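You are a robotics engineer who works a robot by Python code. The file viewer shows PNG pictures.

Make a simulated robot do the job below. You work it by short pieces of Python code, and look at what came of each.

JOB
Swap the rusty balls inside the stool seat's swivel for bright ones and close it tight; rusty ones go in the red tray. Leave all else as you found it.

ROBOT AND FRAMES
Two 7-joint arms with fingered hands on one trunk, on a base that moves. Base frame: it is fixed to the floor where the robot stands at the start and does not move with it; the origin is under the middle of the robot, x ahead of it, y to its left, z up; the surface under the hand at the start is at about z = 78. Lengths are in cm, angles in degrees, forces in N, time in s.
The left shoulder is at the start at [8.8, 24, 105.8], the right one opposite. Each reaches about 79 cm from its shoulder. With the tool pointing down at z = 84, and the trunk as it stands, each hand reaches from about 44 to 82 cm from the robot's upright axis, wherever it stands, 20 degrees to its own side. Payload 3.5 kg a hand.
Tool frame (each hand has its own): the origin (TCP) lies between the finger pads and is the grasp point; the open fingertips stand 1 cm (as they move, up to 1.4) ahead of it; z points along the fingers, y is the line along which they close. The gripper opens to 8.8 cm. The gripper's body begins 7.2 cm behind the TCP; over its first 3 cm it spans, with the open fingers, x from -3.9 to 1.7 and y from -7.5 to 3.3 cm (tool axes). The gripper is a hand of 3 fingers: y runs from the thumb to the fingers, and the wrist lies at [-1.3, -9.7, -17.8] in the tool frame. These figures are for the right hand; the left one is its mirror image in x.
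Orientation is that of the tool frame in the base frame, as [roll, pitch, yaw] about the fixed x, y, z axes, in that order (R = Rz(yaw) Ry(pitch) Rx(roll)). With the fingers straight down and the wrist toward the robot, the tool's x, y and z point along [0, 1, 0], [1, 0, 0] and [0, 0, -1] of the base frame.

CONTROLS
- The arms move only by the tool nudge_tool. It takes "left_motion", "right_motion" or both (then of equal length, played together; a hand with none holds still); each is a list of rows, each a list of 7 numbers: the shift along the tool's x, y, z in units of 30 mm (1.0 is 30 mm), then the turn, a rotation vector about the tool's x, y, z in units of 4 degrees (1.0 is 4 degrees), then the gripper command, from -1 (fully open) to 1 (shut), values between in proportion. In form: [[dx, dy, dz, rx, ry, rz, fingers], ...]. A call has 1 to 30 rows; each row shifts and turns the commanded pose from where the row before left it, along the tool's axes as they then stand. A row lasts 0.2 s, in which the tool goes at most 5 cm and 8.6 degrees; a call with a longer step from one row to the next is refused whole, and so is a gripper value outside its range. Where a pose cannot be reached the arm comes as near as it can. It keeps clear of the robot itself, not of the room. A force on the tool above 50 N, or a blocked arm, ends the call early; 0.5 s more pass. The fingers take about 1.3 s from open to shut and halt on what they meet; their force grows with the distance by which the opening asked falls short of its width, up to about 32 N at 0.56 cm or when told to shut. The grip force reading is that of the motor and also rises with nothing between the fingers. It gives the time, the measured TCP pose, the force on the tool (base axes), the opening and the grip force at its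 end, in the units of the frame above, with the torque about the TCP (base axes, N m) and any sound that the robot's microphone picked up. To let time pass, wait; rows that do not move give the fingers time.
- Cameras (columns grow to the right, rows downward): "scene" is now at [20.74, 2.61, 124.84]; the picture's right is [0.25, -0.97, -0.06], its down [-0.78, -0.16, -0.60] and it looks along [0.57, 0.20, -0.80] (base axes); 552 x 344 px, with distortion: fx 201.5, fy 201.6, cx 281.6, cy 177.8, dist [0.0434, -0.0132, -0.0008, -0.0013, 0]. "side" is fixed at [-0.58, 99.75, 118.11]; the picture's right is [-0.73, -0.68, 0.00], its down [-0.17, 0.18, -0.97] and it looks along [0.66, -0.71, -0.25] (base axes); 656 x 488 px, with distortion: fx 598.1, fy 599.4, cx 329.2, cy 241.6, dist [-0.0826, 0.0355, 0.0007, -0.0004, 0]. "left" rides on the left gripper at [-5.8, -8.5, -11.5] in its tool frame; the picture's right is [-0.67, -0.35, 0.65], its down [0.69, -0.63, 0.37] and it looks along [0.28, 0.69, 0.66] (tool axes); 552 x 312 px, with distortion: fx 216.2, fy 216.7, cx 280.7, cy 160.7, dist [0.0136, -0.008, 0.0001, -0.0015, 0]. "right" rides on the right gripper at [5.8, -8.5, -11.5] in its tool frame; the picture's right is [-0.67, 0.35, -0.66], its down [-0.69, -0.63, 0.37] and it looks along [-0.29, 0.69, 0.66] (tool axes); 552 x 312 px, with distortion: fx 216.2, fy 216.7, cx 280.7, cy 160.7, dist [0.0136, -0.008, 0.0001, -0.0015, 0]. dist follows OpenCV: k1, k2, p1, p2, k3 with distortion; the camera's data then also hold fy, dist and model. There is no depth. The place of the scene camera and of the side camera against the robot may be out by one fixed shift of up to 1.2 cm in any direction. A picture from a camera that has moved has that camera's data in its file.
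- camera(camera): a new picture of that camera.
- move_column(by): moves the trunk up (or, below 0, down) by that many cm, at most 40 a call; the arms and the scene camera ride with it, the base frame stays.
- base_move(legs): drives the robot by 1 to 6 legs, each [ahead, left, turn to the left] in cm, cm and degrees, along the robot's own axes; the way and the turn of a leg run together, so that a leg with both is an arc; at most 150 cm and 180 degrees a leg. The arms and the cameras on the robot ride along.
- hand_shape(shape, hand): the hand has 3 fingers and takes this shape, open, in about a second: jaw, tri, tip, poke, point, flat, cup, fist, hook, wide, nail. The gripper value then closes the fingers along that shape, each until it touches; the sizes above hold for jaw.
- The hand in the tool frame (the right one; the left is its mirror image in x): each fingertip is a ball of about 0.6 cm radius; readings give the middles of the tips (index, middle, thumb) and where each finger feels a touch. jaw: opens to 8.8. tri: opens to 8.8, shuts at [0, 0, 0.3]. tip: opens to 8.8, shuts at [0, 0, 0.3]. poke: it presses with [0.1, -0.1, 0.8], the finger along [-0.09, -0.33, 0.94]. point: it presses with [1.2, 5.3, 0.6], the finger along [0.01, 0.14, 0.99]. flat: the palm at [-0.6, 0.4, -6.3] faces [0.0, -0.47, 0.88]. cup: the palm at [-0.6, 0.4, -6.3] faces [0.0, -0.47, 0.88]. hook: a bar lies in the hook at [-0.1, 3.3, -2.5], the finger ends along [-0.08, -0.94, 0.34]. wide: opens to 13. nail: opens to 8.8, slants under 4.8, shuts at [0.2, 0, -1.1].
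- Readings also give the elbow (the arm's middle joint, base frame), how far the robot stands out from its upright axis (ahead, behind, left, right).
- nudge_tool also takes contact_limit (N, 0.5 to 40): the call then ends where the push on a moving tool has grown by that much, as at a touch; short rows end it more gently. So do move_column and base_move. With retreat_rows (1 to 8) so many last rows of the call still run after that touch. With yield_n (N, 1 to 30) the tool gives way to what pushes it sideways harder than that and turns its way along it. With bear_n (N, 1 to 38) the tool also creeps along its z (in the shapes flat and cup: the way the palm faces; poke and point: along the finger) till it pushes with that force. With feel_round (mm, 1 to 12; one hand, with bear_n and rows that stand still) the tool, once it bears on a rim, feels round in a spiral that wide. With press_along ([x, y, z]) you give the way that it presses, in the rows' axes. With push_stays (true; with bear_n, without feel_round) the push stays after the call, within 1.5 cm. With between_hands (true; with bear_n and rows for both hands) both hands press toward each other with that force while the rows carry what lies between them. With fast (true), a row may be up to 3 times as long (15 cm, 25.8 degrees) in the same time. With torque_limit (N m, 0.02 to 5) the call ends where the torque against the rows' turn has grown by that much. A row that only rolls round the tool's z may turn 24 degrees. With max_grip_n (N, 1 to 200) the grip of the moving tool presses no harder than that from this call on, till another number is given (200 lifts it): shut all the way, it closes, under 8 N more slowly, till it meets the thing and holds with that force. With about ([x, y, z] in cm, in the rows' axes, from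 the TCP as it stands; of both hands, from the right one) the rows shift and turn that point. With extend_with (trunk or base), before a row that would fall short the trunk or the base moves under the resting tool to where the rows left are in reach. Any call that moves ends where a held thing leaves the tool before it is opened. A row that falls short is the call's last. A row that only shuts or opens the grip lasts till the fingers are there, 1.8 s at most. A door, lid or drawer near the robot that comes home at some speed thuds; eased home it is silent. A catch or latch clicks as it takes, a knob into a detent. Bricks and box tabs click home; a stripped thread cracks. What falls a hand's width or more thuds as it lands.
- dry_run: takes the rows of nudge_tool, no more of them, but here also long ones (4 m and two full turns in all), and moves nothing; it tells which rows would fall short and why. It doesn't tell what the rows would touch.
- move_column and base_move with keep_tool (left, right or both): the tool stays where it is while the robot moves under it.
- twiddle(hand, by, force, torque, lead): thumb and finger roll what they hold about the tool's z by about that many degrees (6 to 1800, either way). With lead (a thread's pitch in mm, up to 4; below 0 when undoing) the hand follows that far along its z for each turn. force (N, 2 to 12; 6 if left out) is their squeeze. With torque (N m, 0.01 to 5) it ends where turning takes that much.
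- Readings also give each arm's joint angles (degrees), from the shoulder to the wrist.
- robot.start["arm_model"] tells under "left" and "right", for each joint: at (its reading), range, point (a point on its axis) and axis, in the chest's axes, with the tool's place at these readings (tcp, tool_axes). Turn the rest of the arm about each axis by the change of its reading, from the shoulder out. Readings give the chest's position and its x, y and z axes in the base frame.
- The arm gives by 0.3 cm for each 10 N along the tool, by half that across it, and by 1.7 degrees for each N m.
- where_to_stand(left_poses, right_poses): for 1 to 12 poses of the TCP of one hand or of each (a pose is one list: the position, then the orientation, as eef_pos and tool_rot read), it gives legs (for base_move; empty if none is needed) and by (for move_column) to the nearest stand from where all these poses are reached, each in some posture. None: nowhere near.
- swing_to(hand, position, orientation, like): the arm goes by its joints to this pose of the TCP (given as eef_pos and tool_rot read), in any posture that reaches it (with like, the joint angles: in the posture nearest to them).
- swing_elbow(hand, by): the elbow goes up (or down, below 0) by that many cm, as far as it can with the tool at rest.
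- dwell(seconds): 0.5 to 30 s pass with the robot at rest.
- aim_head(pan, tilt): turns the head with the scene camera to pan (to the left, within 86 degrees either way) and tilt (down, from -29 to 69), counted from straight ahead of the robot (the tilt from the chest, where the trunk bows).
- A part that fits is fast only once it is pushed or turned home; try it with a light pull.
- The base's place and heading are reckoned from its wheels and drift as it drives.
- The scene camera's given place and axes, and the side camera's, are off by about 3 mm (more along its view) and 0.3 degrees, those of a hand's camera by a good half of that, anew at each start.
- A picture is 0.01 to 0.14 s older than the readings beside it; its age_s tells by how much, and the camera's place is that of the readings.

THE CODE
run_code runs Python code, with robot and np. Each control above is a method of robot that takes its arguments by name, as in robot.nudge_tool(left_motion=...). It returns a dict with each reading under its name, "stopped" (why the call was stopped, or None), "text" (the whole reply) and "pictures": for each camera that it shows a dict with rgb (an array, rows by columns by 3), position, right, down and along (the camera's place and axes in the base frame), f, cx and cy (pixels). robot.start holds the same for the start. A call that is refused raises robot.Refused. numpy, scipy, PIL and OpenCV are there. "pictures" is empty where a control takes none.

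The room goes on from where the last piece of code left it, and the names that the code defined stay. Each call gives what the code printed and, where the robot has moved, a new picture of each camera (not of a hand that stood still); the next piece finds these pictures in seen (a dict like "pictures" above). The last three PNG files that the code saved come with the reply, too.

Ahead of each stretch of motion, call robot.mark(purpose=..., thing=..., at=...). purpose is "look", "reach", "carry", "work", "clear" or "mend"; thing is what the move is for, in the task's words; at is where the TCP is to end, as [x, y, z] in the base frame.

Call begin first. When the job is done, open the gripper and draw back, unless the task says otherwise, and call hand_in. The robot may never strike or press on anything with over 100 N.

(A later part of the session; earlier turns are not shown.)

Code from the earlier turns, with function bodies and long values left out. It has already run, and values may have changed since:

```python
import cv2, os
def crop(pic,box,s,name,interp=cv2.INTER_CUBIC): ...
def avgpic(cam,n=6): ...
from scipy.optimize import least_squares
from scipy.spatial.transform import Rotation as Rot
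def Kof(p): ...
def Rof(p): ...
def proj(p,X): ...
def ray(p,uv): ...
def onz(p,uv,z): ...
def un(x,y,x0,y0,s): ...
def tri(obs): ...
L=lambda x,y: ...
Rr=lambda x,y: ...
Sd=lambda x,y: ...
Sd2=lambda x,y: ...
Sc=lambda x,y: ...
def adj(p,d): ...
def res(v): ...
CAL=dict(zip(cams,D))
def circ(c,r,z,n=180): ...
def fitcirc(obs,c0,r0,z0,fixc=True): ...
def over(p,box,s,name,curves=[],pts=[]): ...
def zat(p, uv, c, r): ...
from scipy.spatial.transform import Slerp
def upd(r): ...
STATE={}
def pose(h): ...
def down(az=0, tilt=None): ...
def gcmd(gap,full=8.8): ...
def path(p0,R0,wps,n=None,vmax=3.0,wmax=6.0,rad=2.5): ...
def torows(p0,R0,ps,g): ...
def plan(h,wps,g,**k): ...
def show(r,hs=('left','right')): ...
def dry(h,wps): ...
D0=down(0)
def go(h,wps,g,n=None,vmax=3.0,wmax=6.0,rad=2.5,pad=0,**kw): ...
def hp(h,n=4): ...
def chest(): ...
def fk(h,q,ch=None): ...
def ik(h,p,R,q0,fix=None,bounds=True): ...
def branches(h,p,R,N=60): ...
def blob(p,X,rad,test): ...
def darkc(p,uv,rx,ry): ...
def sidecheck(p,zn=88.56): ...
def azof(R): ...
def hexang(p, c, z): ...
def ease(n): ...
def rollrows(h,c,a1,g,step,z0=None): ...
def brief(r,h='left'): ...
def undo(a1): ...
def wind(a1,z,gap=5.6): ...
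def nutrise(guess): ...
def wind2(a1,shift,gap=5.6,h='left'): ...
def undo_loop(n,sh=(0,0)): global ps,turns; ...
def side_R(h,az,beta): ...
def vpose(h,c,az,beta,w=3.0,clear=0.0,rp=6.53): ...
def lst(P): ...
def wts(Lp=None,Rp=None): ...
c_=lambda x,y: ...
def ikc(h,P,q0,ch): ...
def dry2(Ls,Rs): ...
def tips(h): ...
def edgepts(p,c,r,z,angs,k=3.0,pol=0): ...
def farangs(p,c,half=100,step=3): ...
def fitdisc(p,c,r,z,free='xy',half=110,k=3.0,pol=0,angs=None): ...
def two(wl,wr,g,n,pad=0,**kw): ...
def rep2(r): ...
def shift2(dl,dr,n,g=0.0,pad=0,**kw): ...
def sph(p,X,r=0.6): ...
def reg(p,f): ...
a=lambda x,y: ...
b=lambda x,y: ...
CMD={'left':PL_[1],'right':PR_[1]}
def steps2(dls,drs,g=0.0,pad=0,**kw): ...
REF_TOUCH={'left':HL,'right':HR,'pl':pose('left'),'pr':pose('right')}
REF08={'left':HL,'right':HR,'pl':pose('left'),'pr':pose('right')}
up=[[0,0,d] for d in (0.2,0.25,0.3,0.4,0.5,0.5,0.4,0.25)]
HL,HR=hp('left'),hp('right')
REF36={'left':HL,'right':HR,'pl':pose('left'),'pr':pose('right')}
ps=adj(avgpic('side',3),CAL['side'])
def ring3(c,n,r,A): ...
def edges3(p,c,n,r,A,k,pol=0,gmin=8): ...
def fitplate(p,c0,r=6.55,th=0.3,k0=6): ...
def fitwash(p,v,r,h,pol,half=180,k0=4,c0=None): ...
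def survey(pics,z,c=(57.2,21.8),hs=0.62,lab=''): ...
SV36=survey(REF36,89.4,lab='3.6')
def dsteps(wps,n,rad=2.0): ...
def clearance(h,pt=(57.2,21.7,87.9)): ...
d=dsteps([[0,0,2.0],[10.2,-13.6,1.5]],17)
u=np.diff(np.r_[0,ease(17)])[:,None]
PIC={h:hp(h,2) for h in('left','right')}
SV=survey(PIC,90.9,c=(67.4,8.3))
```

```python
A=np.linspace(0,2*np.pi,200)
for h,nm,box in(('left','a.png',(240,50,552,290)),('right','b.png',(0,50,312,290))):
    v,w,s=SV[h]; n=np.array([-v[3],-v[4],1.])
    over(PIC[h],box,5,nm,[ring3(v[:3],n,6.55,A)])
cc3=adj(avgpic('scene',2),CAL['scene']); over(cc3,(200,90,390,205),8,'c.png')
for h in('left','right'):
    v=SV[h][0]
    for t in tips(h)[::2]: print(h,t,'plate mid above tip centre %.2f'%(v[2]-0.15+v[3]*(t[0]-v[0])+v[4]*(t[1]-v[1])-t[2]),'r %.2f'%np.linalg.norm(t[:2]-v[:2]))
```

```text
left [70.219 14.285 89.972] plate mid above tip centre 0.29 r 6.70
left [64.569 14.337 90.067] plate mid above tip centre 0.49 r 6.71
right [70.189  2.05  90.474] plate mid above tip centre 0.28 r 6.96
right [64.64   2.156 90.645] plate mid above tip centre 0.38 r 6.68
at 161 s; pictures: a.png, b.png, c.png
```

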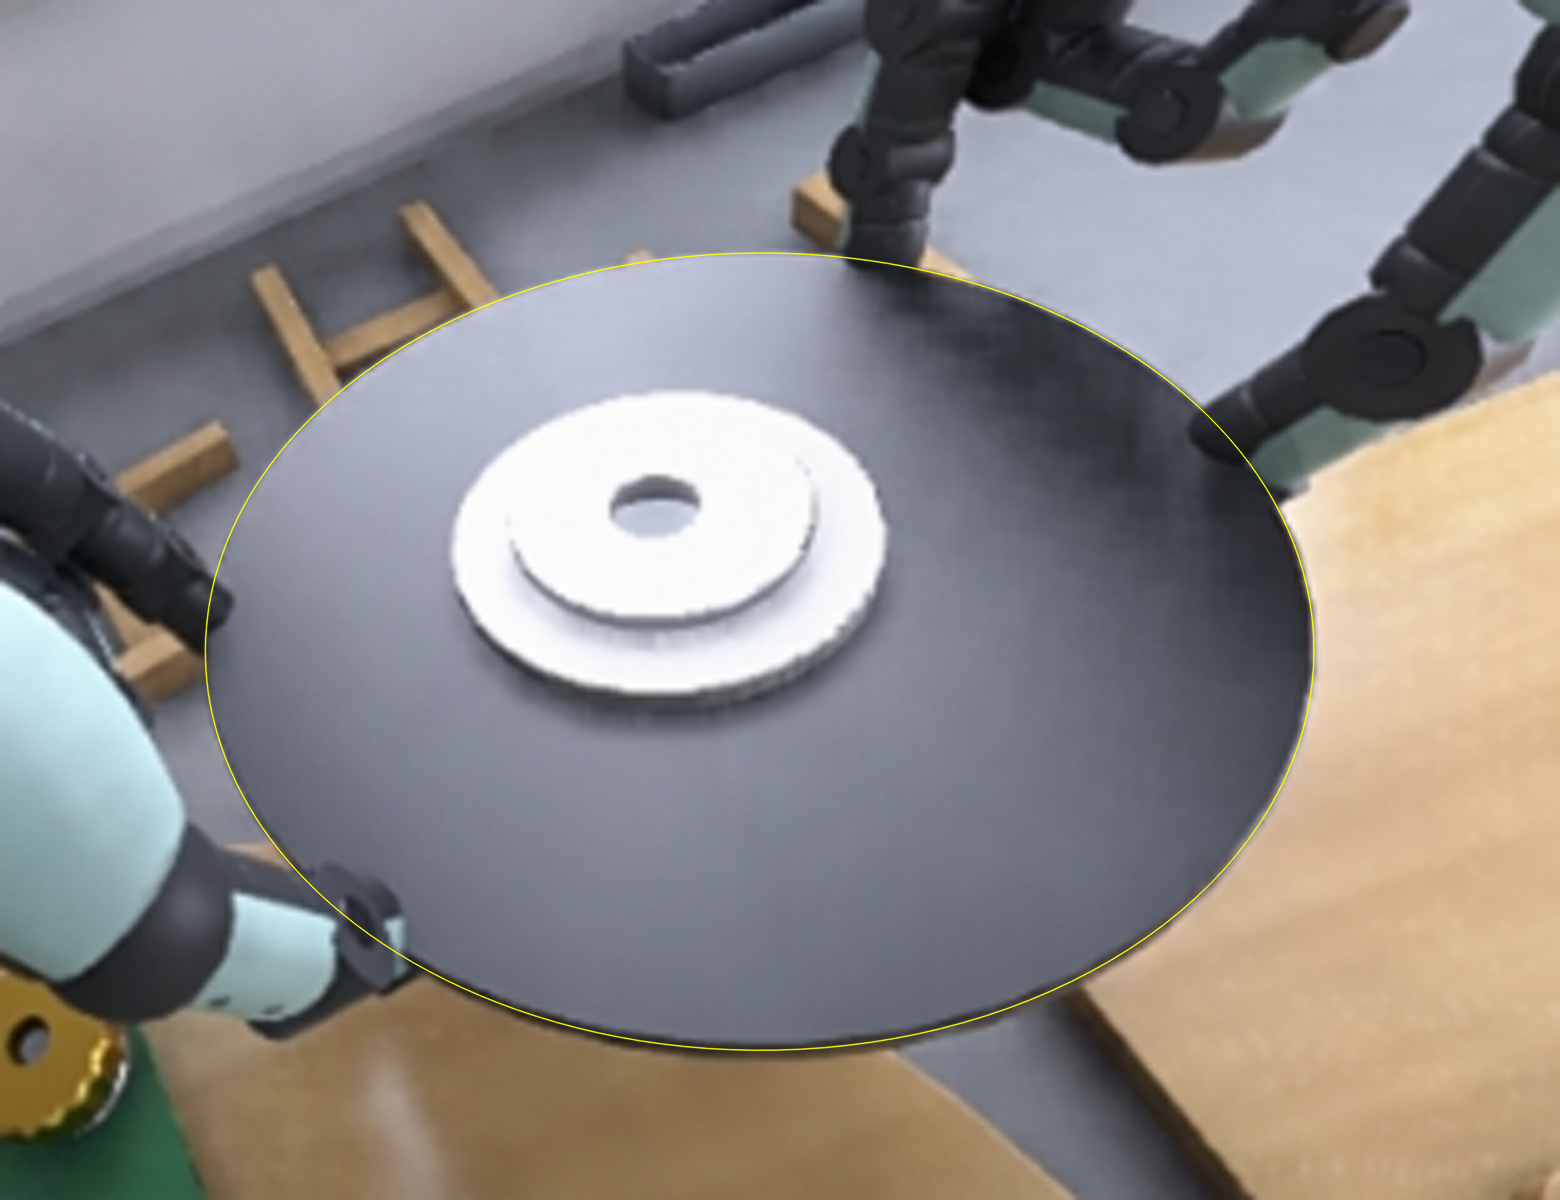

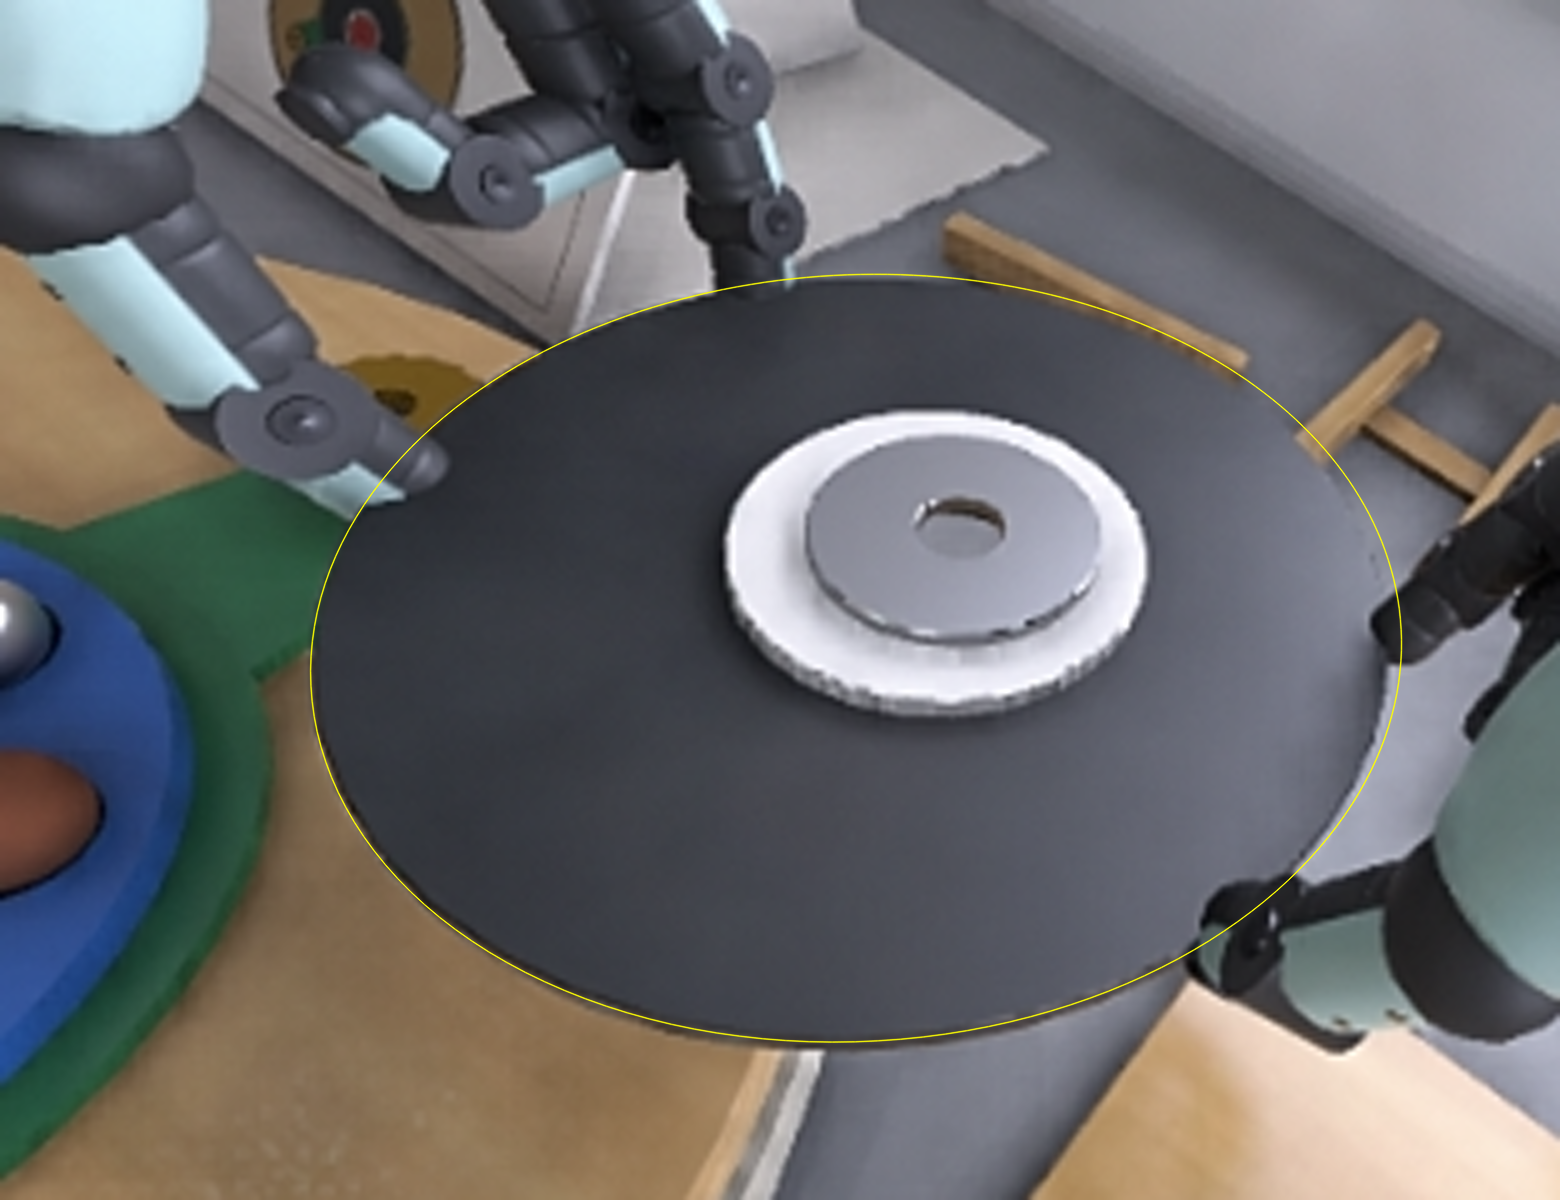

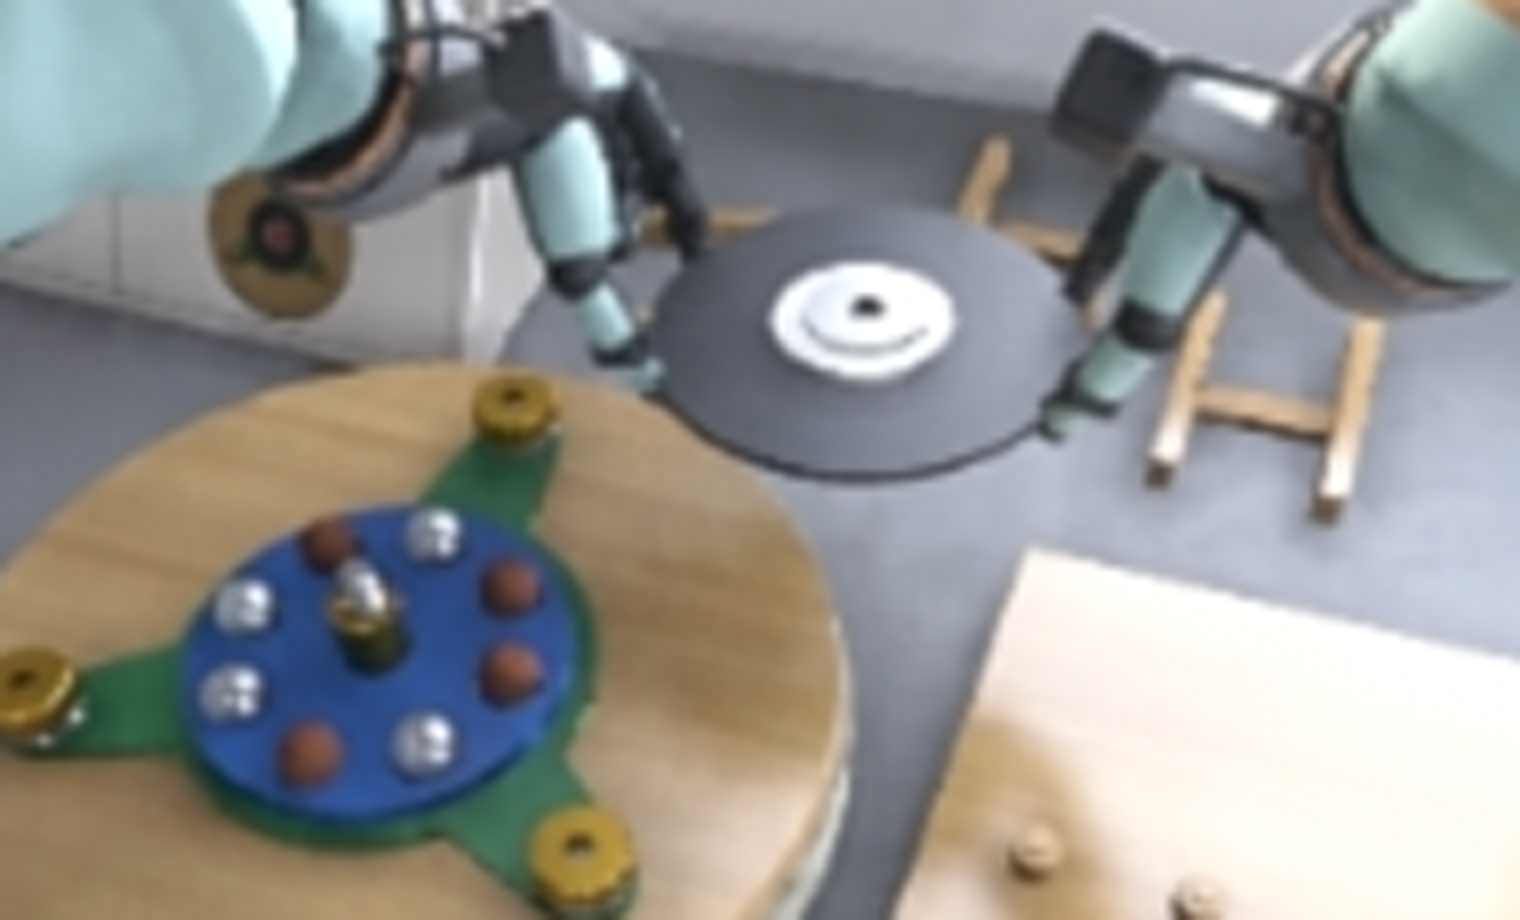

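```python
r=robot.camera(camera='scene'); print(r['text'][:600])
def carry_poses(h,D,beta1,n,wps,roll_rows=5,dz=0.0):
    p,_=pose(h); R0=CMD[h]; tip0=p+R0.apply([0,0,0.3]); d=np.cumsum(dsteps(wps,n),0); out=[]
    R1=side_R(h,0,beta1); sl=Slerp([0,1],Rot.concatenate([R0,R1])); e=ease(n)
    for i in range(n):
        R=sl(min(1,(i+1)/roll_rows)); out.append((tip0+d[i]+np.array(D)*e[i]-R.apply([0,0,0.3]),R))
    return p,R0,out
def simik(h,poses):
    q=np.array(STATE[h+'_joint angles'],float); off=pose(h)[0]-fk(h,q)[0]; o=[]
    for P_ in poses:
        q,e=ik(h,P_[0]-off,P_[1],q); pts=fk(h,q)[2]; o.append((q,e,pts[3],pts[5]))
    return o
wps=[[10.7,-13.65,-8.7],[10.7,-13.65,-11.0]]
for h,b1 in(('left',25),('left',32),('right',45),('right',50)):
    p,R0,P_=carry_poses(h,[0,0,0],b1,13,wps); o=simik(h,P_)
    for k in(6,12): print(h,b1,k,o[k][0].round(0),round(o[k][1],2),o[k][2].round(1),o[k][3].round(1))
q,e,el=ikc('left',pose('left'),np.array(STATE['left_joint angles']),chest()); print('centred now',q.round(0),el)
for bl,br in((25,45),(25,50),(30,45)):
    kw={}
    for h,b1 in(('left',bl),('right',br)):
        p,R0,P_=carry_poses(h,[0,0,0],b1,13,wps); kw[h+'_motion']=torows(p,R0,P_,0.0)
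    print(bl,br,robot.dry_run(**kw)['text'])
```

```text
taken
left 25 6 [ 72.  38. -43.  83.  70. -73.  80.] 0.0 [43.7 34.2 95.6] [ 64.   14.6 100.9]
left 25 12 [ 76.  24. -47.  60.  63. -60.  70.] 0.0 [45.3 26.6 94.7] [68.2  9.3 95.2]
left 32 6 [ 69.  39. -40.  84.  71. -67.  77.] 0.0 [42.8 35.1 94.3] [64.  16.5 99.7]
left 32 12 [ 73.  25. -44.  60.  65. -55.  67.] 0.0 [44.6 27.5 93.5] [68.2 11.1 94. ]
right 45 6 [  86.   55.  -78.   85. -113.   25. -112.] 0.0 [ 43.5 -39.2 104. ] [ 63.8 -20.   97.4]
right 45 12 [  76.   48.  -68.   65.  -85.   27. -155.] 0.0 [ 43.1 -37.9  98.6] [ 68.  -25.3  91.7]
right 50 6 [  84.   55.  -78.   84. -106.   20. -114.] 0.0 [ 43.1 -39.6 103.2] [ 63.8 -21.   96.1]
right 50 12 [  72.   47.  -62.   63.  -78.   28. -163.] 0.0 [ 42.4 -37.9  96.8] [ 68.  -26.3  90.4]
centred now [ 72.  64. -48. 105.  83. -69.  86.] [ 38.986  44.432 102.194]
25 45 every row is in reach
left fingertips at the last pose, as now bent (base frame): [[81.1, 0.4, 79.0], [78.0, 2.9, 82.6], [75.4, 0.4, 79.1]]
right fingertips at the last pose, as now bent (base frame): [[81.0, -11.2, 79.5], [77.9, -14.8, 82.0], [75.4, -11.2, 79.6]]
25 50 every row is in reach
left fingertips at the last pose, as now bent (base frame): [[81.1, 0.4, 79.0], [78.0, 2.9, 82.6], [75.4, 0.4, 79.1]]
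right fingertips at the last pose, as now bent (base frame): [[81.0, -11.2, 79.5], [77.9, -15.0, 81.7], [75.4, -11.2, 79.6]]
30 45 every row is in reach
left fingertips at the last pose, as now bent (base frame): [[81.1, 0.4, 79.0], [78.0, 3.1, 82.4], [75.4, 0.4, 79.1]]
right fingertips at the last pose, as now bent (base frame): [[81.0, -11.2, 79.5], [77.9, -14.8, 82.0], [75.4, -11.2, 79.6]]
at 161 s; pictures: scene, side
```

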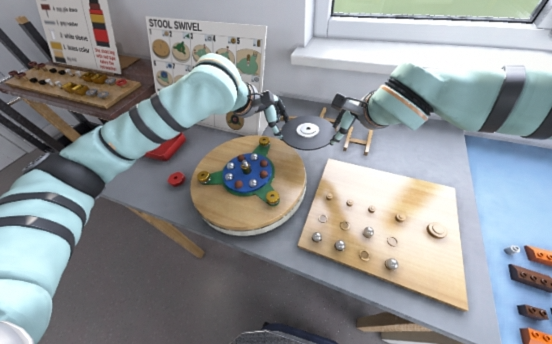

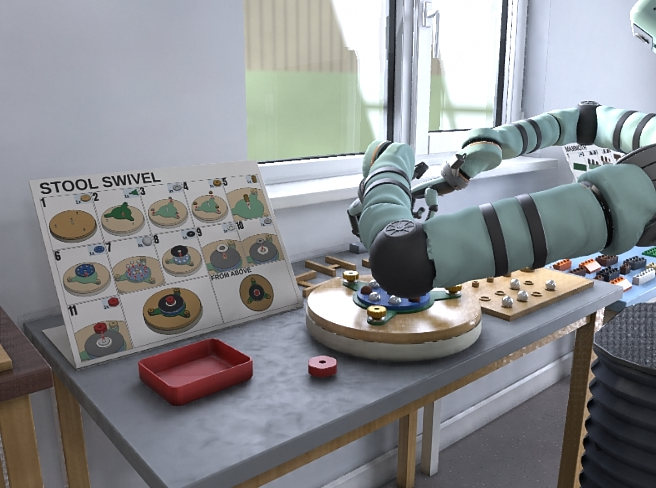

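```python
q=np.array([24.5,87.8,-9.2,120.9,94.0,-55.9,65.0]); off=np.array([57.28,29.39,88.43])-fk('left',q)[0]; print(fk('left',q)[2][3])
Pn=[np.array(x) for x in([57.28,29.39,88.43],[57.3,28,85.5],[57.3,28,89],[57.3,28,91],[67.5,14.46,90.33])]
for a_,b_ in zip(Pn[:-1],Pn[1:]):
    for t in np.linspace(0,1,12)[1:]: q,e=ik('left',a_+(b_-a_)*t-off,CMD['left'],q)
    print(q.round(1),fk('left',q)[2][3])
print('actual',STATE['left_joint angles'],STATE['left_elbow'])
# elbow circle at the final pose
p,R0,P_=carry_poses('left',[0,0,0],25,13,wps); off=pose('left')[0]-fk('left',STATE['left_joint angles'])[0]
for ez in(100,97,94,92,90,88):
    q,e=ik('left',P_[-1][0]-off,P_[-1][1],np.array([76,24,-47,60,63,-60,70.]),fix=ez); pts=fk('left',q)[2]; a_,b_=pts[3],pts[5]; S=np.array([57.2,21.75,87.9]); t=np.clip((S-a_)@(b_-a_)/((b_-a_)@(b_-a_)),0,1)
    print(ez,q.round(0),pts[3].round(1),pts[4].round(1),pts[5].round(1),'stud to forearm axis %.1f'%np.linalg.norm(a_+t*(b_-a_)-S))
ps=adj(avgpic('side',2),CAL['side']); pts=fk('left',STATE['left_joint angles'])[2]
over(ps,(330,120,500,310),6,'a.png',[sph(ps,pts[3],4.2),sph(ps,pts[3]*.5+pts[5]*.5,3.7),sph(ps,pts[5],3.7)])
```

```text
[ 22.952  53.367 104.163]
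[ 26.3  82.8 -13.8 121.6  87.  -57.   68.2] [ 23.748  52.942 101.533]
[ 28.8  86.8 -11.7 122.2  93.3 -59.   69.1] [ 23.921  53.132 103.931]
[ 30.5  88.9 -10.6 122.2  97.  -60.3  69.5] [ 23.994  53.159 105.221]
[ 65.3  57.2 -35.4 105.5  82.6 -80.8  85.7] [38.981 43.26  98.291]
actual [65.3, 57.6, -36.5, 105.6, 81.7, -79.4, 85.4] [38.95, 43.64, 98.33]
100 [ 87.  31. -72.  60.  74. -47.  77.] [ 46.8  27.9 100. ] [55.  23.3 98.1] [68.2  9.3 95.2] stud to forearm axis 10.2
97 [ 81.  28. -58.  60.  68. -55.  74.] [46.  27.5 97. ] [54.4 23.  95.7] [68.2  9.3 95.2] stud to forearm axis 8.7
94 [ 75.  23. -43.  60.  61. -62.  69.] [45.  26.2 94. ] [53.6 21.9 93.2] [68.2  9.3 95.2] stud to forearm axis 7.5
92 [ 71.  18. -32.  59.  56. -67.  65.] [44.1 24.6 92. ] [52.8 20.6 91.6] [68.2  9.3 95.2] stud to forearm axis 7.2
90 [ 68.  10. -17.  59.  47. -73.  58.] [42.9 21.9 90. ] [51.8 18.4 90. ] [68.2  9.3 95.2] stud to forearm axis 7.7
88 [ 66.  -2.   5.  61.  32. -78.  46.] [40.8 17.  88.2] [50.1 14.4 88.5] [67.7  9.4 94.9] stud to forearm axis 9.8
at 161 s; pictures: a.png
```

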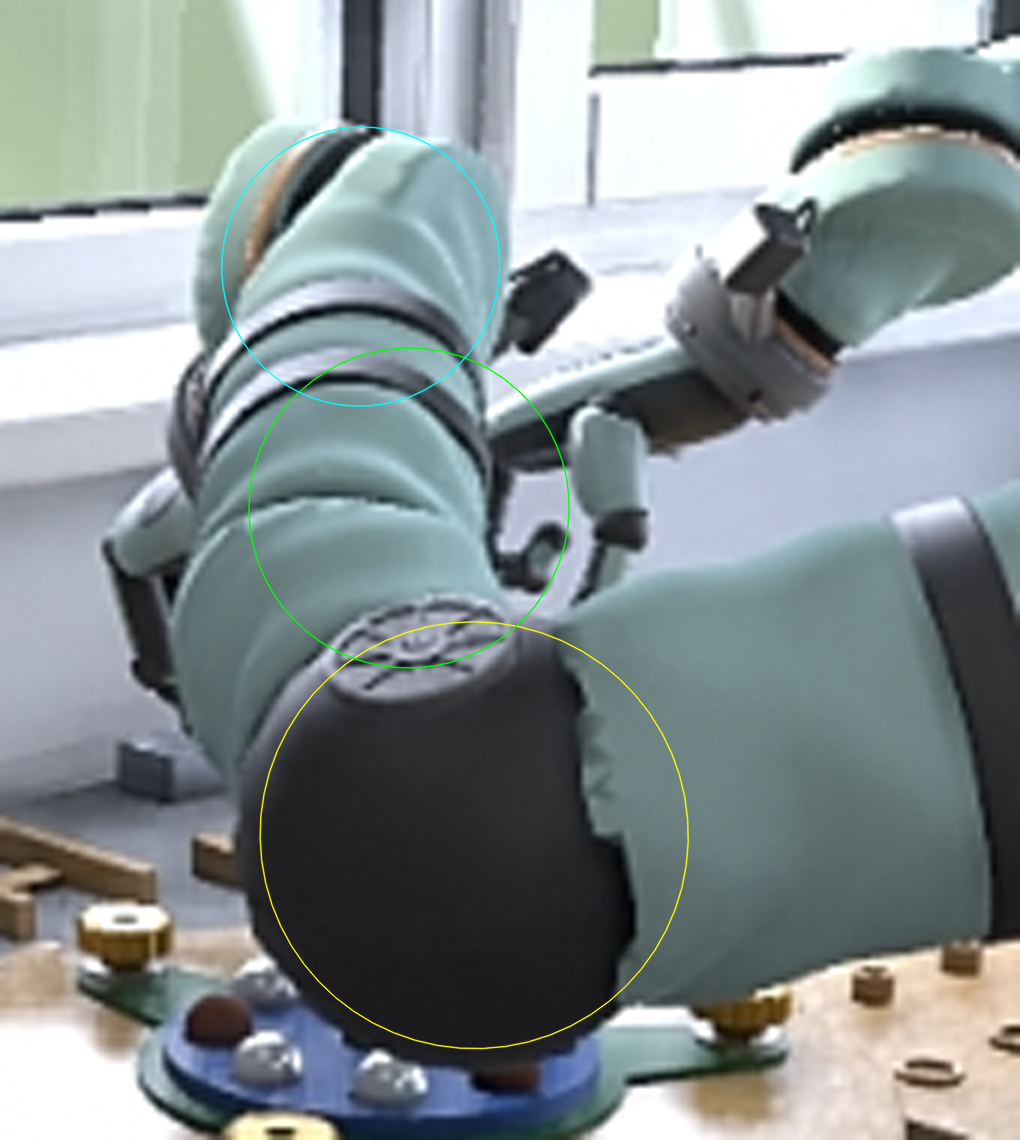

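```python
kw={}
for h,b1,D_ in(('left',25,[0,-0.05,0]),('right',47,[0,0.05,-0.3])):
    p,R0,P_=carry_poses(h,D_,b1,13,wps); kw[h+'_motion']=torows(p,R0,P_,0.0)+[[0,0,0,0,0,0,0.0]]*2
r=upd(robot.nudge_tool(**kw)); rep2(r); CMD['right']=side_R('right',0,47)
print(r['text'][-300:]); print(STATE['left_elbow'])
PIC={h:hp(h,3) for h in('left','right')}
over(PIC['left'],(200,0,552,290),4,'a.png'); over(PIC['right'],(0,0,352,290),4,'b.png')
```

```text
t 164.1 None
  left [78.51, 0.63, 79.07] [-179.8, 24.8, 90.0] F [0.49, 3.84, 0.21] T [-0.05, 0.0, 0.0] tips [[0.04, 1.83, 0.25], [0.02, -1.69, 0.11]] touch [[-0.47, 2.22, -0.45], None, [-0.29, -2.13, -0.77]]
  right [78.22, -11.64, 79.4] [179.6, -46.9, 90.3] F [0.38, -3.77, -1.36] T [0.0, -0.02, -0.03] tips [[0.01, 2.54, 0.41], [0.05, -2.8, 0.2]] touch [[0.49, 2.67, -0.04], None, [0.5, -2.95, -0.25]]
tool's z of: [80.0, 0.0]
trunk travel left (down, up): [-14.7, 30.7]
robot x, y, heading: [7.1, 0.05, 0.0]
stands out: [75.6, 24.5, 34.1, 44.2]
chest position: [12.04, -0.04, 106.45]
chest axes: [[0.968, 0.0006, -0.2511], [-0.0005, 1.0, 0.0007], [0.2511, -0.0005, 0.968]]
head pan, tilt: [15.0, 39.1]
[45.17, 26.12, 94.58]
at 164 s; pictures: scene, right, left, side, a.png, b.png
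```

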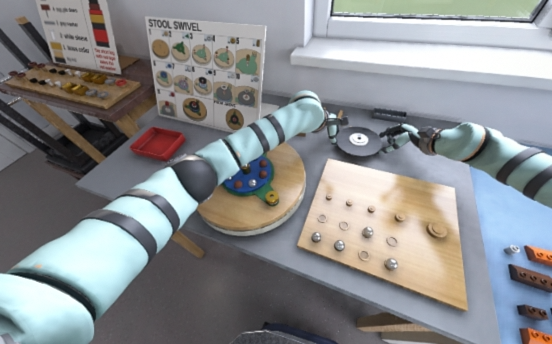

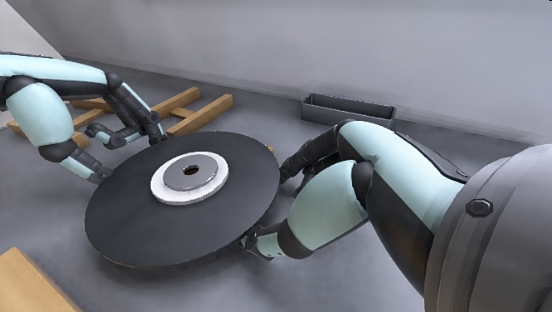

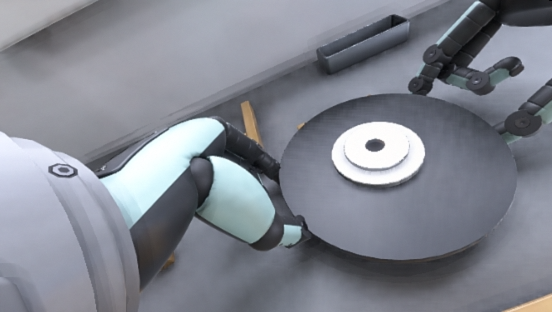

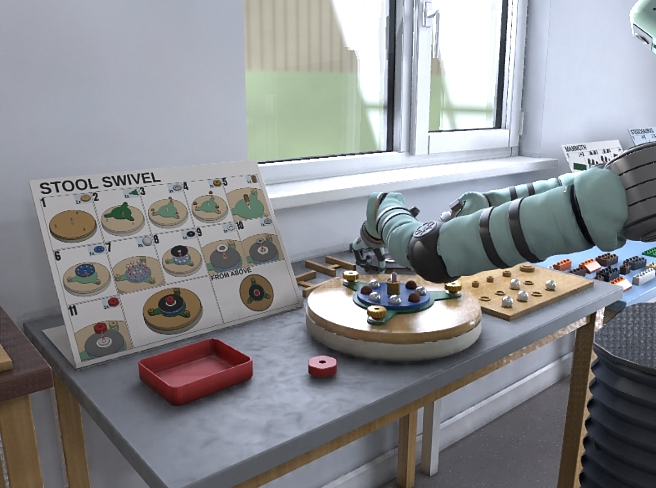

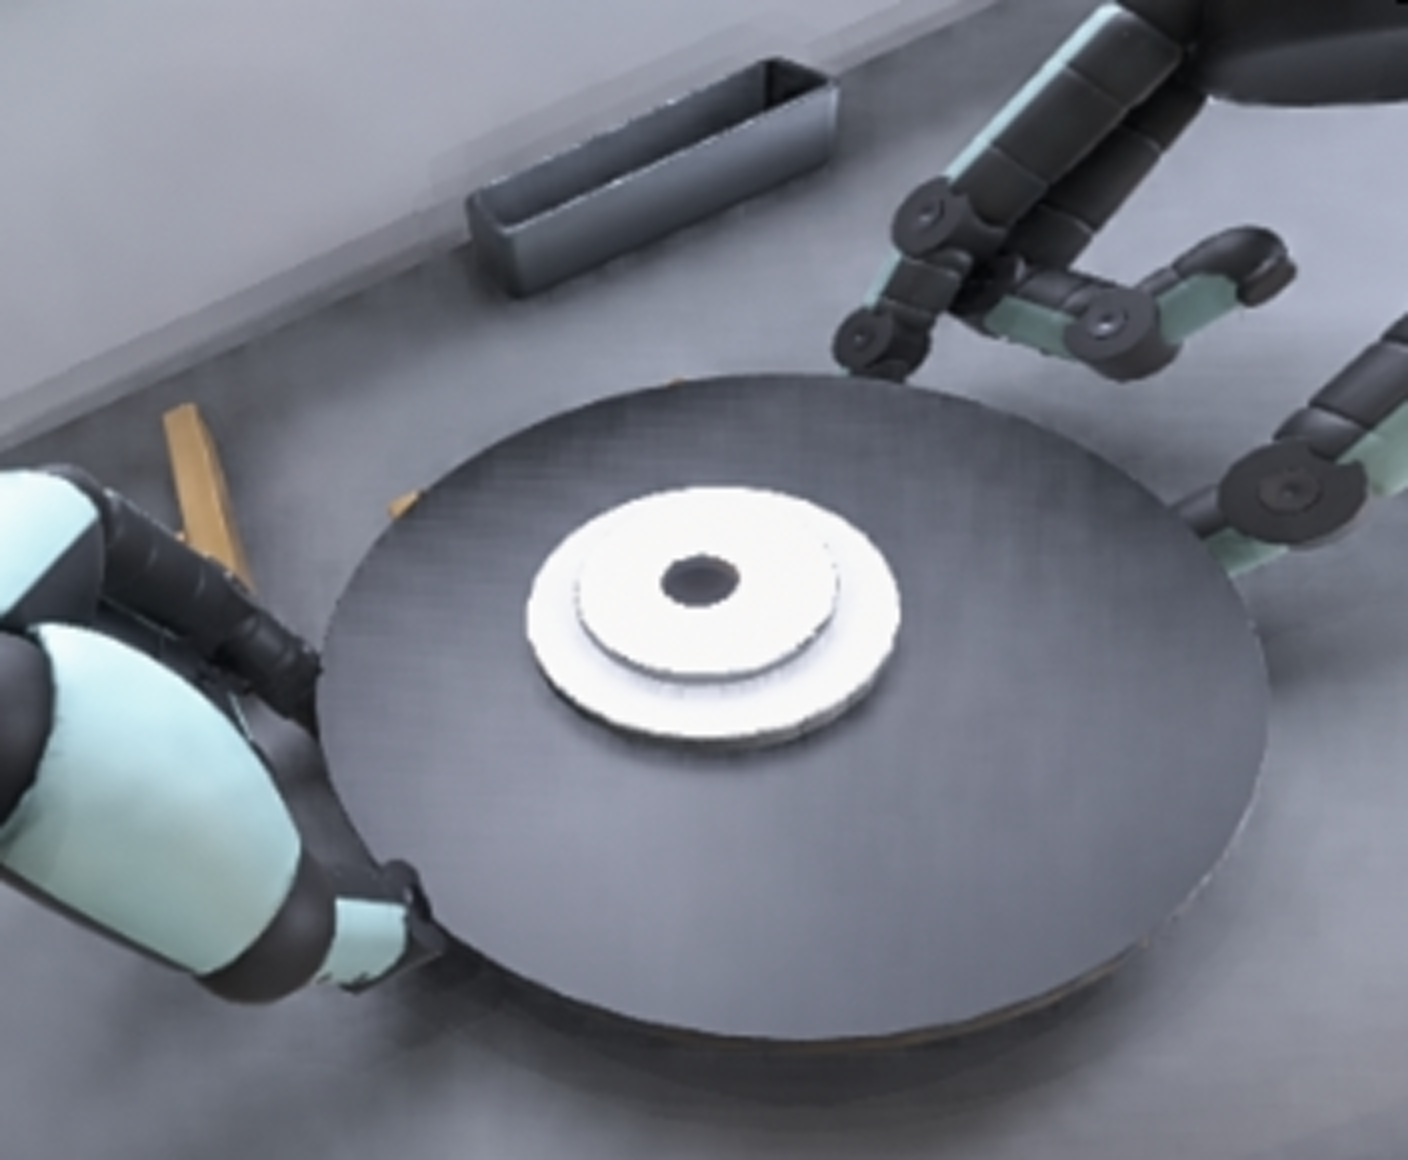

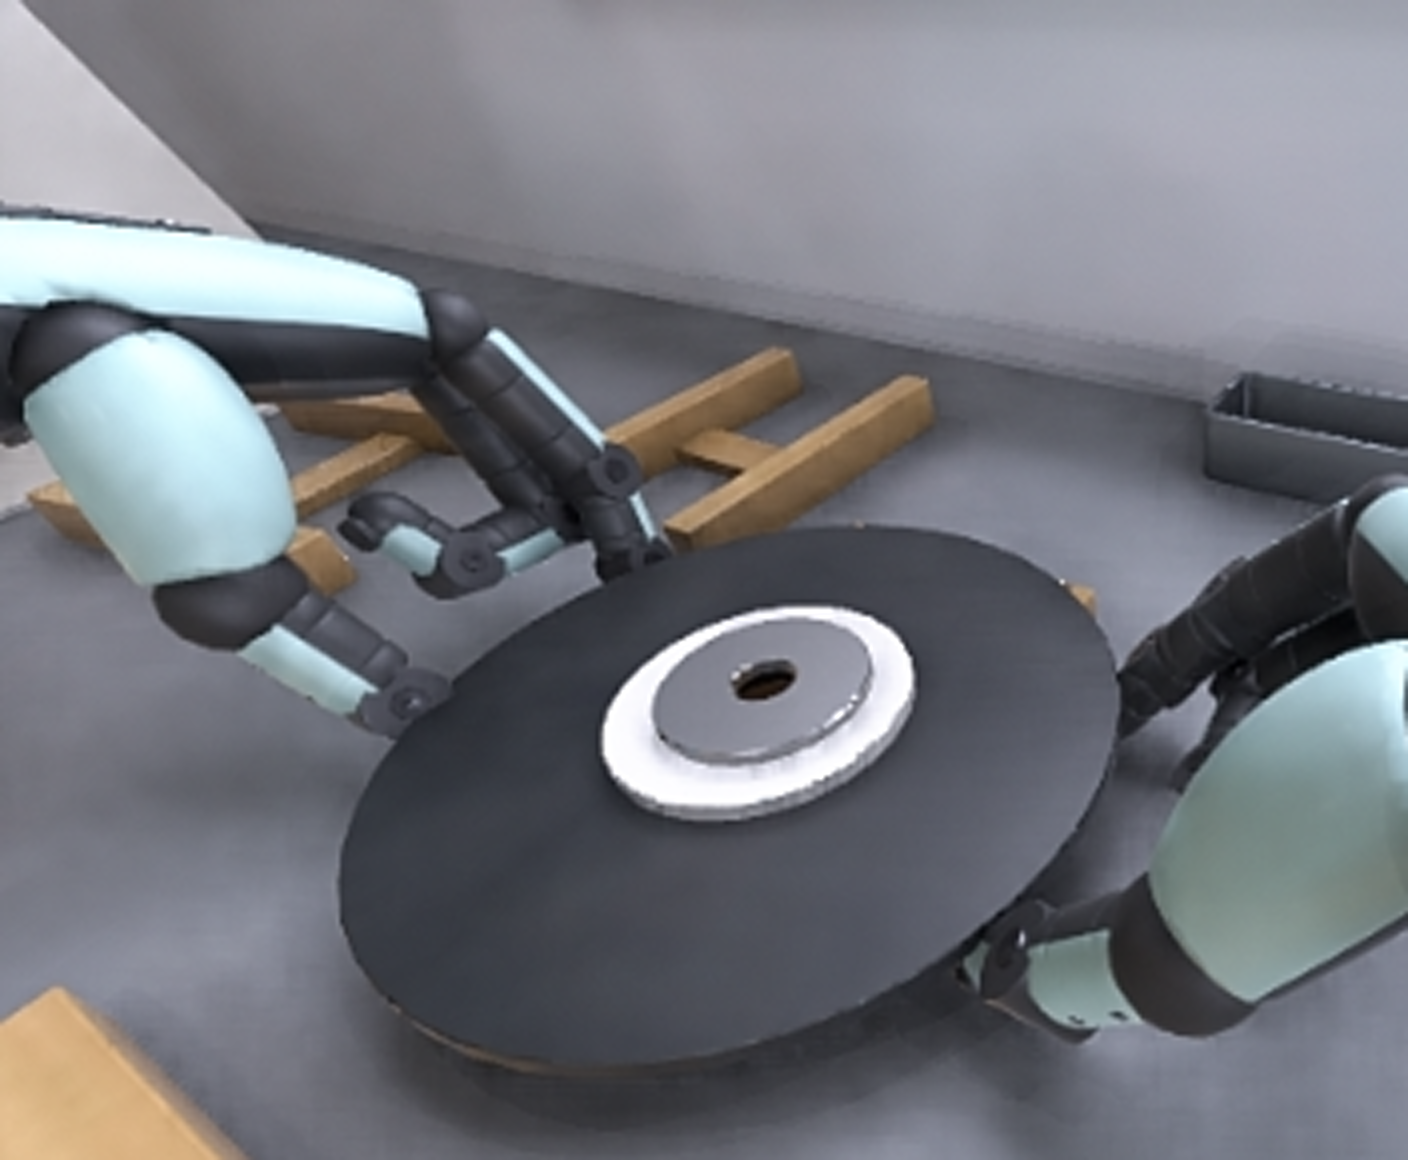

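```python
print({k:STATE[k] for k in STATE if 'gap' in k or 'grasp' in k})
SVR=survey(PIC,80.05,c=(78.2,-5.4))
for h,nm,box in(('left','a.png',(240,50,552,290)),('right','b.png',(40,80,352,290))):
    v,w,s=SVR[h]; n=np.array([-v[3],-v[4],1.])
    over(PIC[h],box,5,nm,[ring3(v[:3],n,6.55,A),ring3(v[:3]+n*.36+np.r_[w[:2],0],n,w[2],A),ring3(v[:3]+n*.62+np.r_[s[:2],0],n,s[2],A),ring3(v[:3]+n*.62+np.r_[s[:2],0],n,.54,A)])
REST0={'left':PIC['left'],'right':PIC['right'],'pl':pose('left'),'pr':pose('right')}
```

```text
{'left_finger_gap': 3.2, 'left_grasp_force': 6.1, 'right_finger_gap': 4.08, 'right_grasp_force': 0.0}
 left centre [77.942 -5.655 80.391] slope deg [-2.8  0.7] res 0.15 white [-0.04   0.02   2.693] steel [-0.007 -0.052  1.834]
 right centre [77.782 -5.399 80.24 ] slope deg [-2.2 -0.6] res 0.16 white [ 0.003 -0.094  2.704] steel [ 0.064 -0.164  1.913]
at 164 s; pictures: a.png, b.png
```

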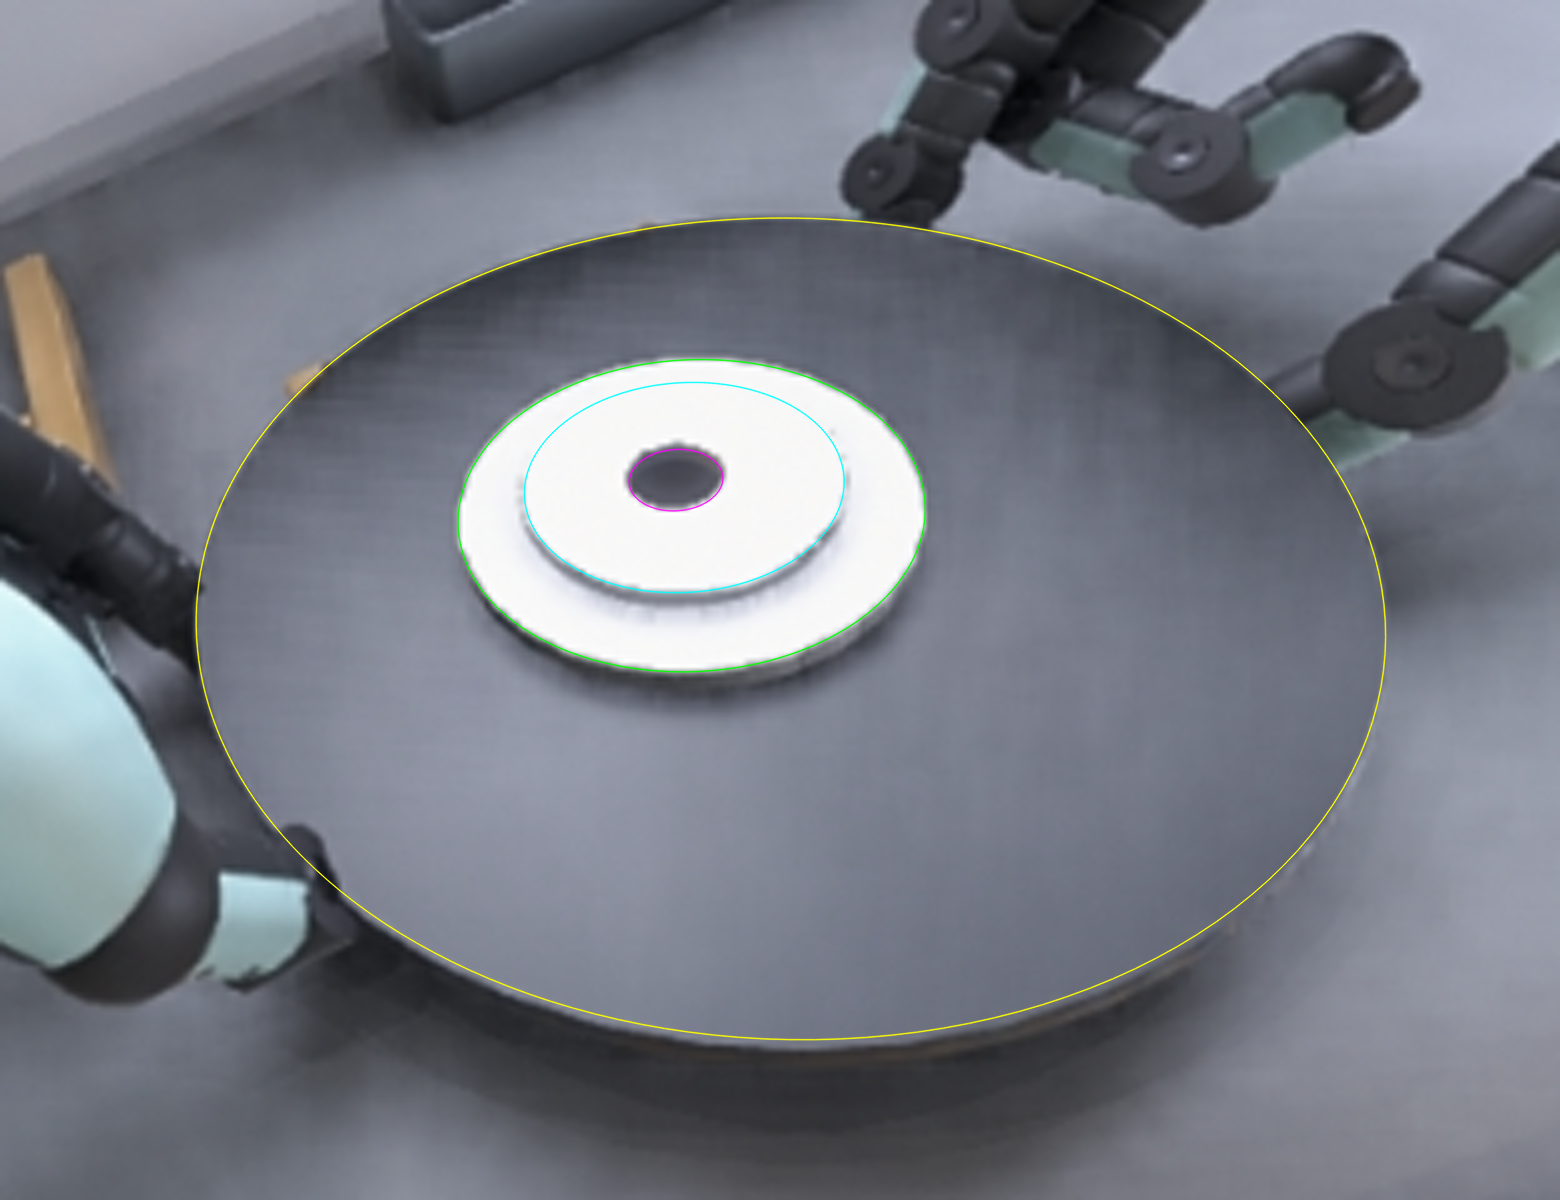

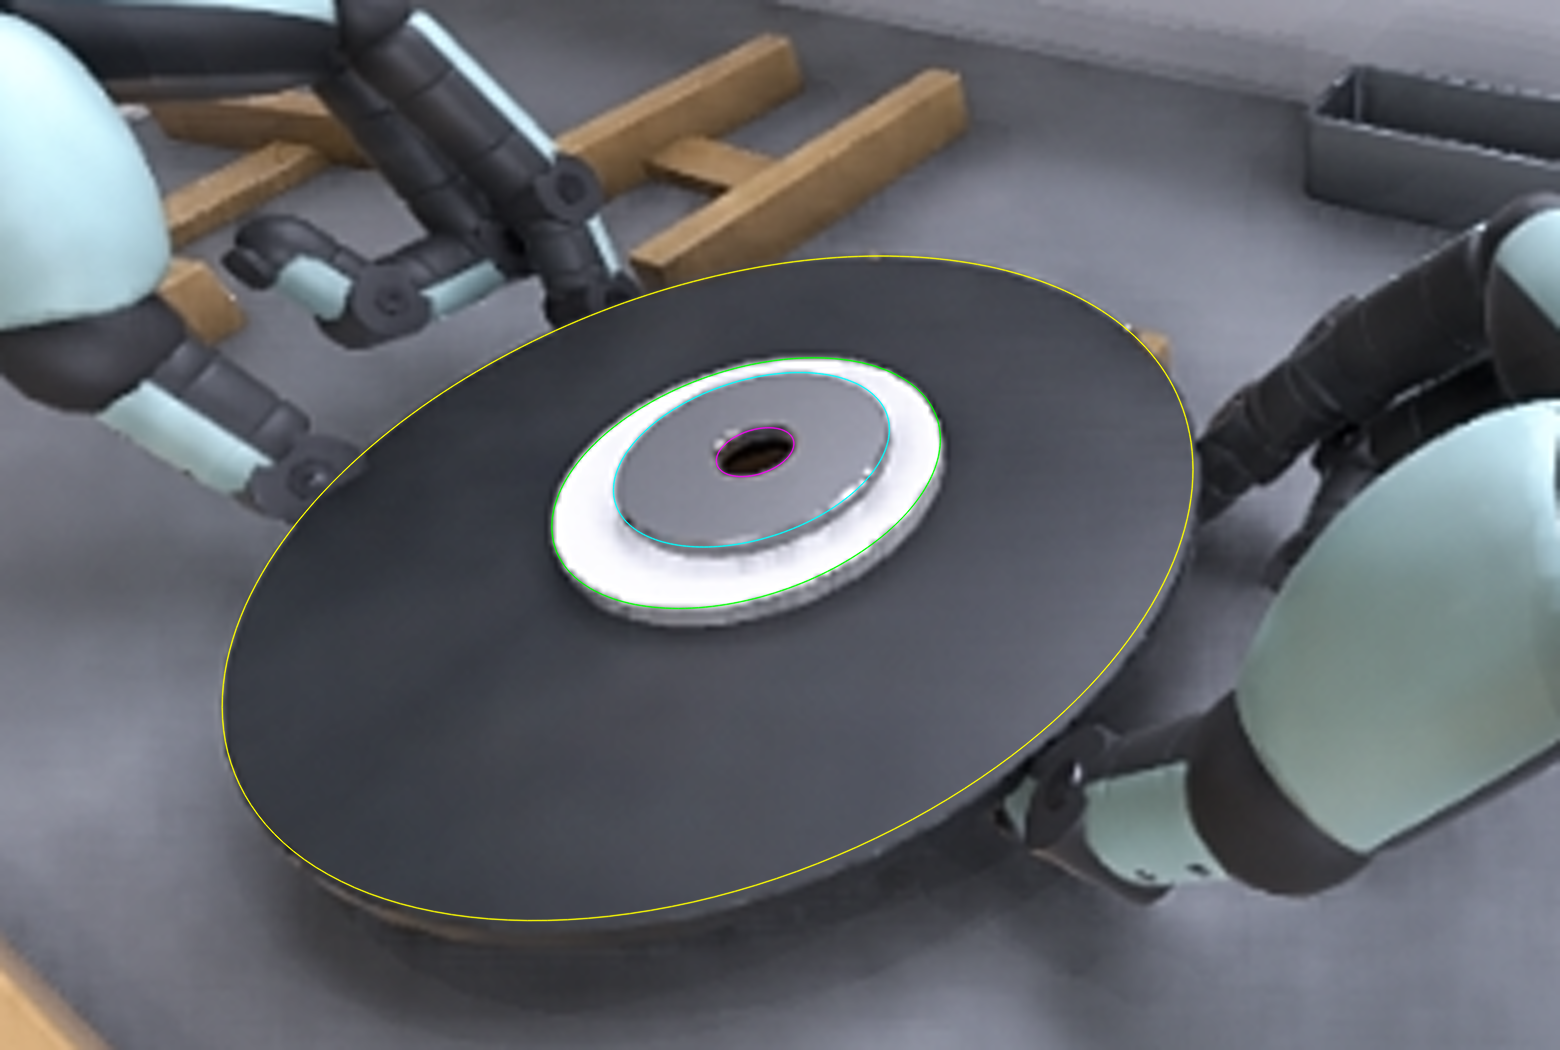

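```python
robot.mark(purpose='clear',thing='dark top plate on the wooden rest',at=[76,4.5,85])
out=[0.15,0.2,0.25,0.35,0.45,0.5]
dl=[[-0.35*o,o,0.15*o] for o in out]+[[-0.2,0.4,0.8],[-0.4,0.5,1.6],[-0.6,0.5,2.0],[-0.4,0.3,1.2]]
dr=[[0,-o,0] for o in out]+[[0,-0.4,0.8],[-0.3,-0.5,1.6],[-0.5,-0.5,2.0],[-0.3,-0.3,1.2]]
r=steps2(dl,dr)
print({k:STATE[k] for k in STATE if 'gap' in k or 'grasp' in k})
PIC={h:hp(h,3) for h in('left','right')}
SVR=survey(PIC,80.1,c=(77.9,-5.5)); REST1={'left':PIC['left'],'right':PIC['right'],'pl':pose('left'),'pr':pose('right')}
for h,nm,box in(('left','a.png',(240,80,552,312)),('right','b.png',(0,80,312,312))):
    v,w,s=SVR[h]; n=np.array([-v[3],-v[4],1.])
    over(PIC[h],box,5,nm,[ring3(v[:3],n,6.55,A),ring3(v[:3]+n*.36+np.r_[w[:2],0],n,w[2],A),ring3(v[:3]+n*.62+np.r_[s[:2],0],n,s[2],A),ring3(v[:3]+n*.62+np.r_[s[:2],0],n,.54,A)])
```

```text
t 165.4 stopped in row 5 (left hand): the held thing left the tool; the commanded pose is now the measured one
  left [78.23, 1.04, 79.33] [-179.8, 24.9, 90.0] F [0.3, -0.4, 0.0] T [-0.01, 0.01, 0.02] tips [[-0.04, 2.87, 0.25], [0.03, -2.84, 0.24]] touch None
  right [78.24, -12.29, 79.33] [179.6, -46.9, 90.2] F [0.3, 0.0, 0.2] T [0.0, 0.01, -0.01] tips [[-0.05, 2.87, 0.34], [0.04, -2.89, 0.2]] touch None
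{'left_finger_gap': 4.29, 'left_grasp_force': 0.0, 'right_finger_gap': 4.39, 'right_grasp_force': 0.1}
 left centre [78.145 -5.78  80.084] slope deg [-0.6  0.6] res 0.14 white [-0.051  0.022  2.691] steel [-0.026 -0.055  1.845]
 right centre [78.13  -5.487 80.024] slope deg [-0.  -0.8] res 0.16 white [-0.004 -0.09   2.7  ] steel [ 0.069 -0.166  1.905]
at 165 s; pictures: scene, right, left, side, a.png, b.png
```

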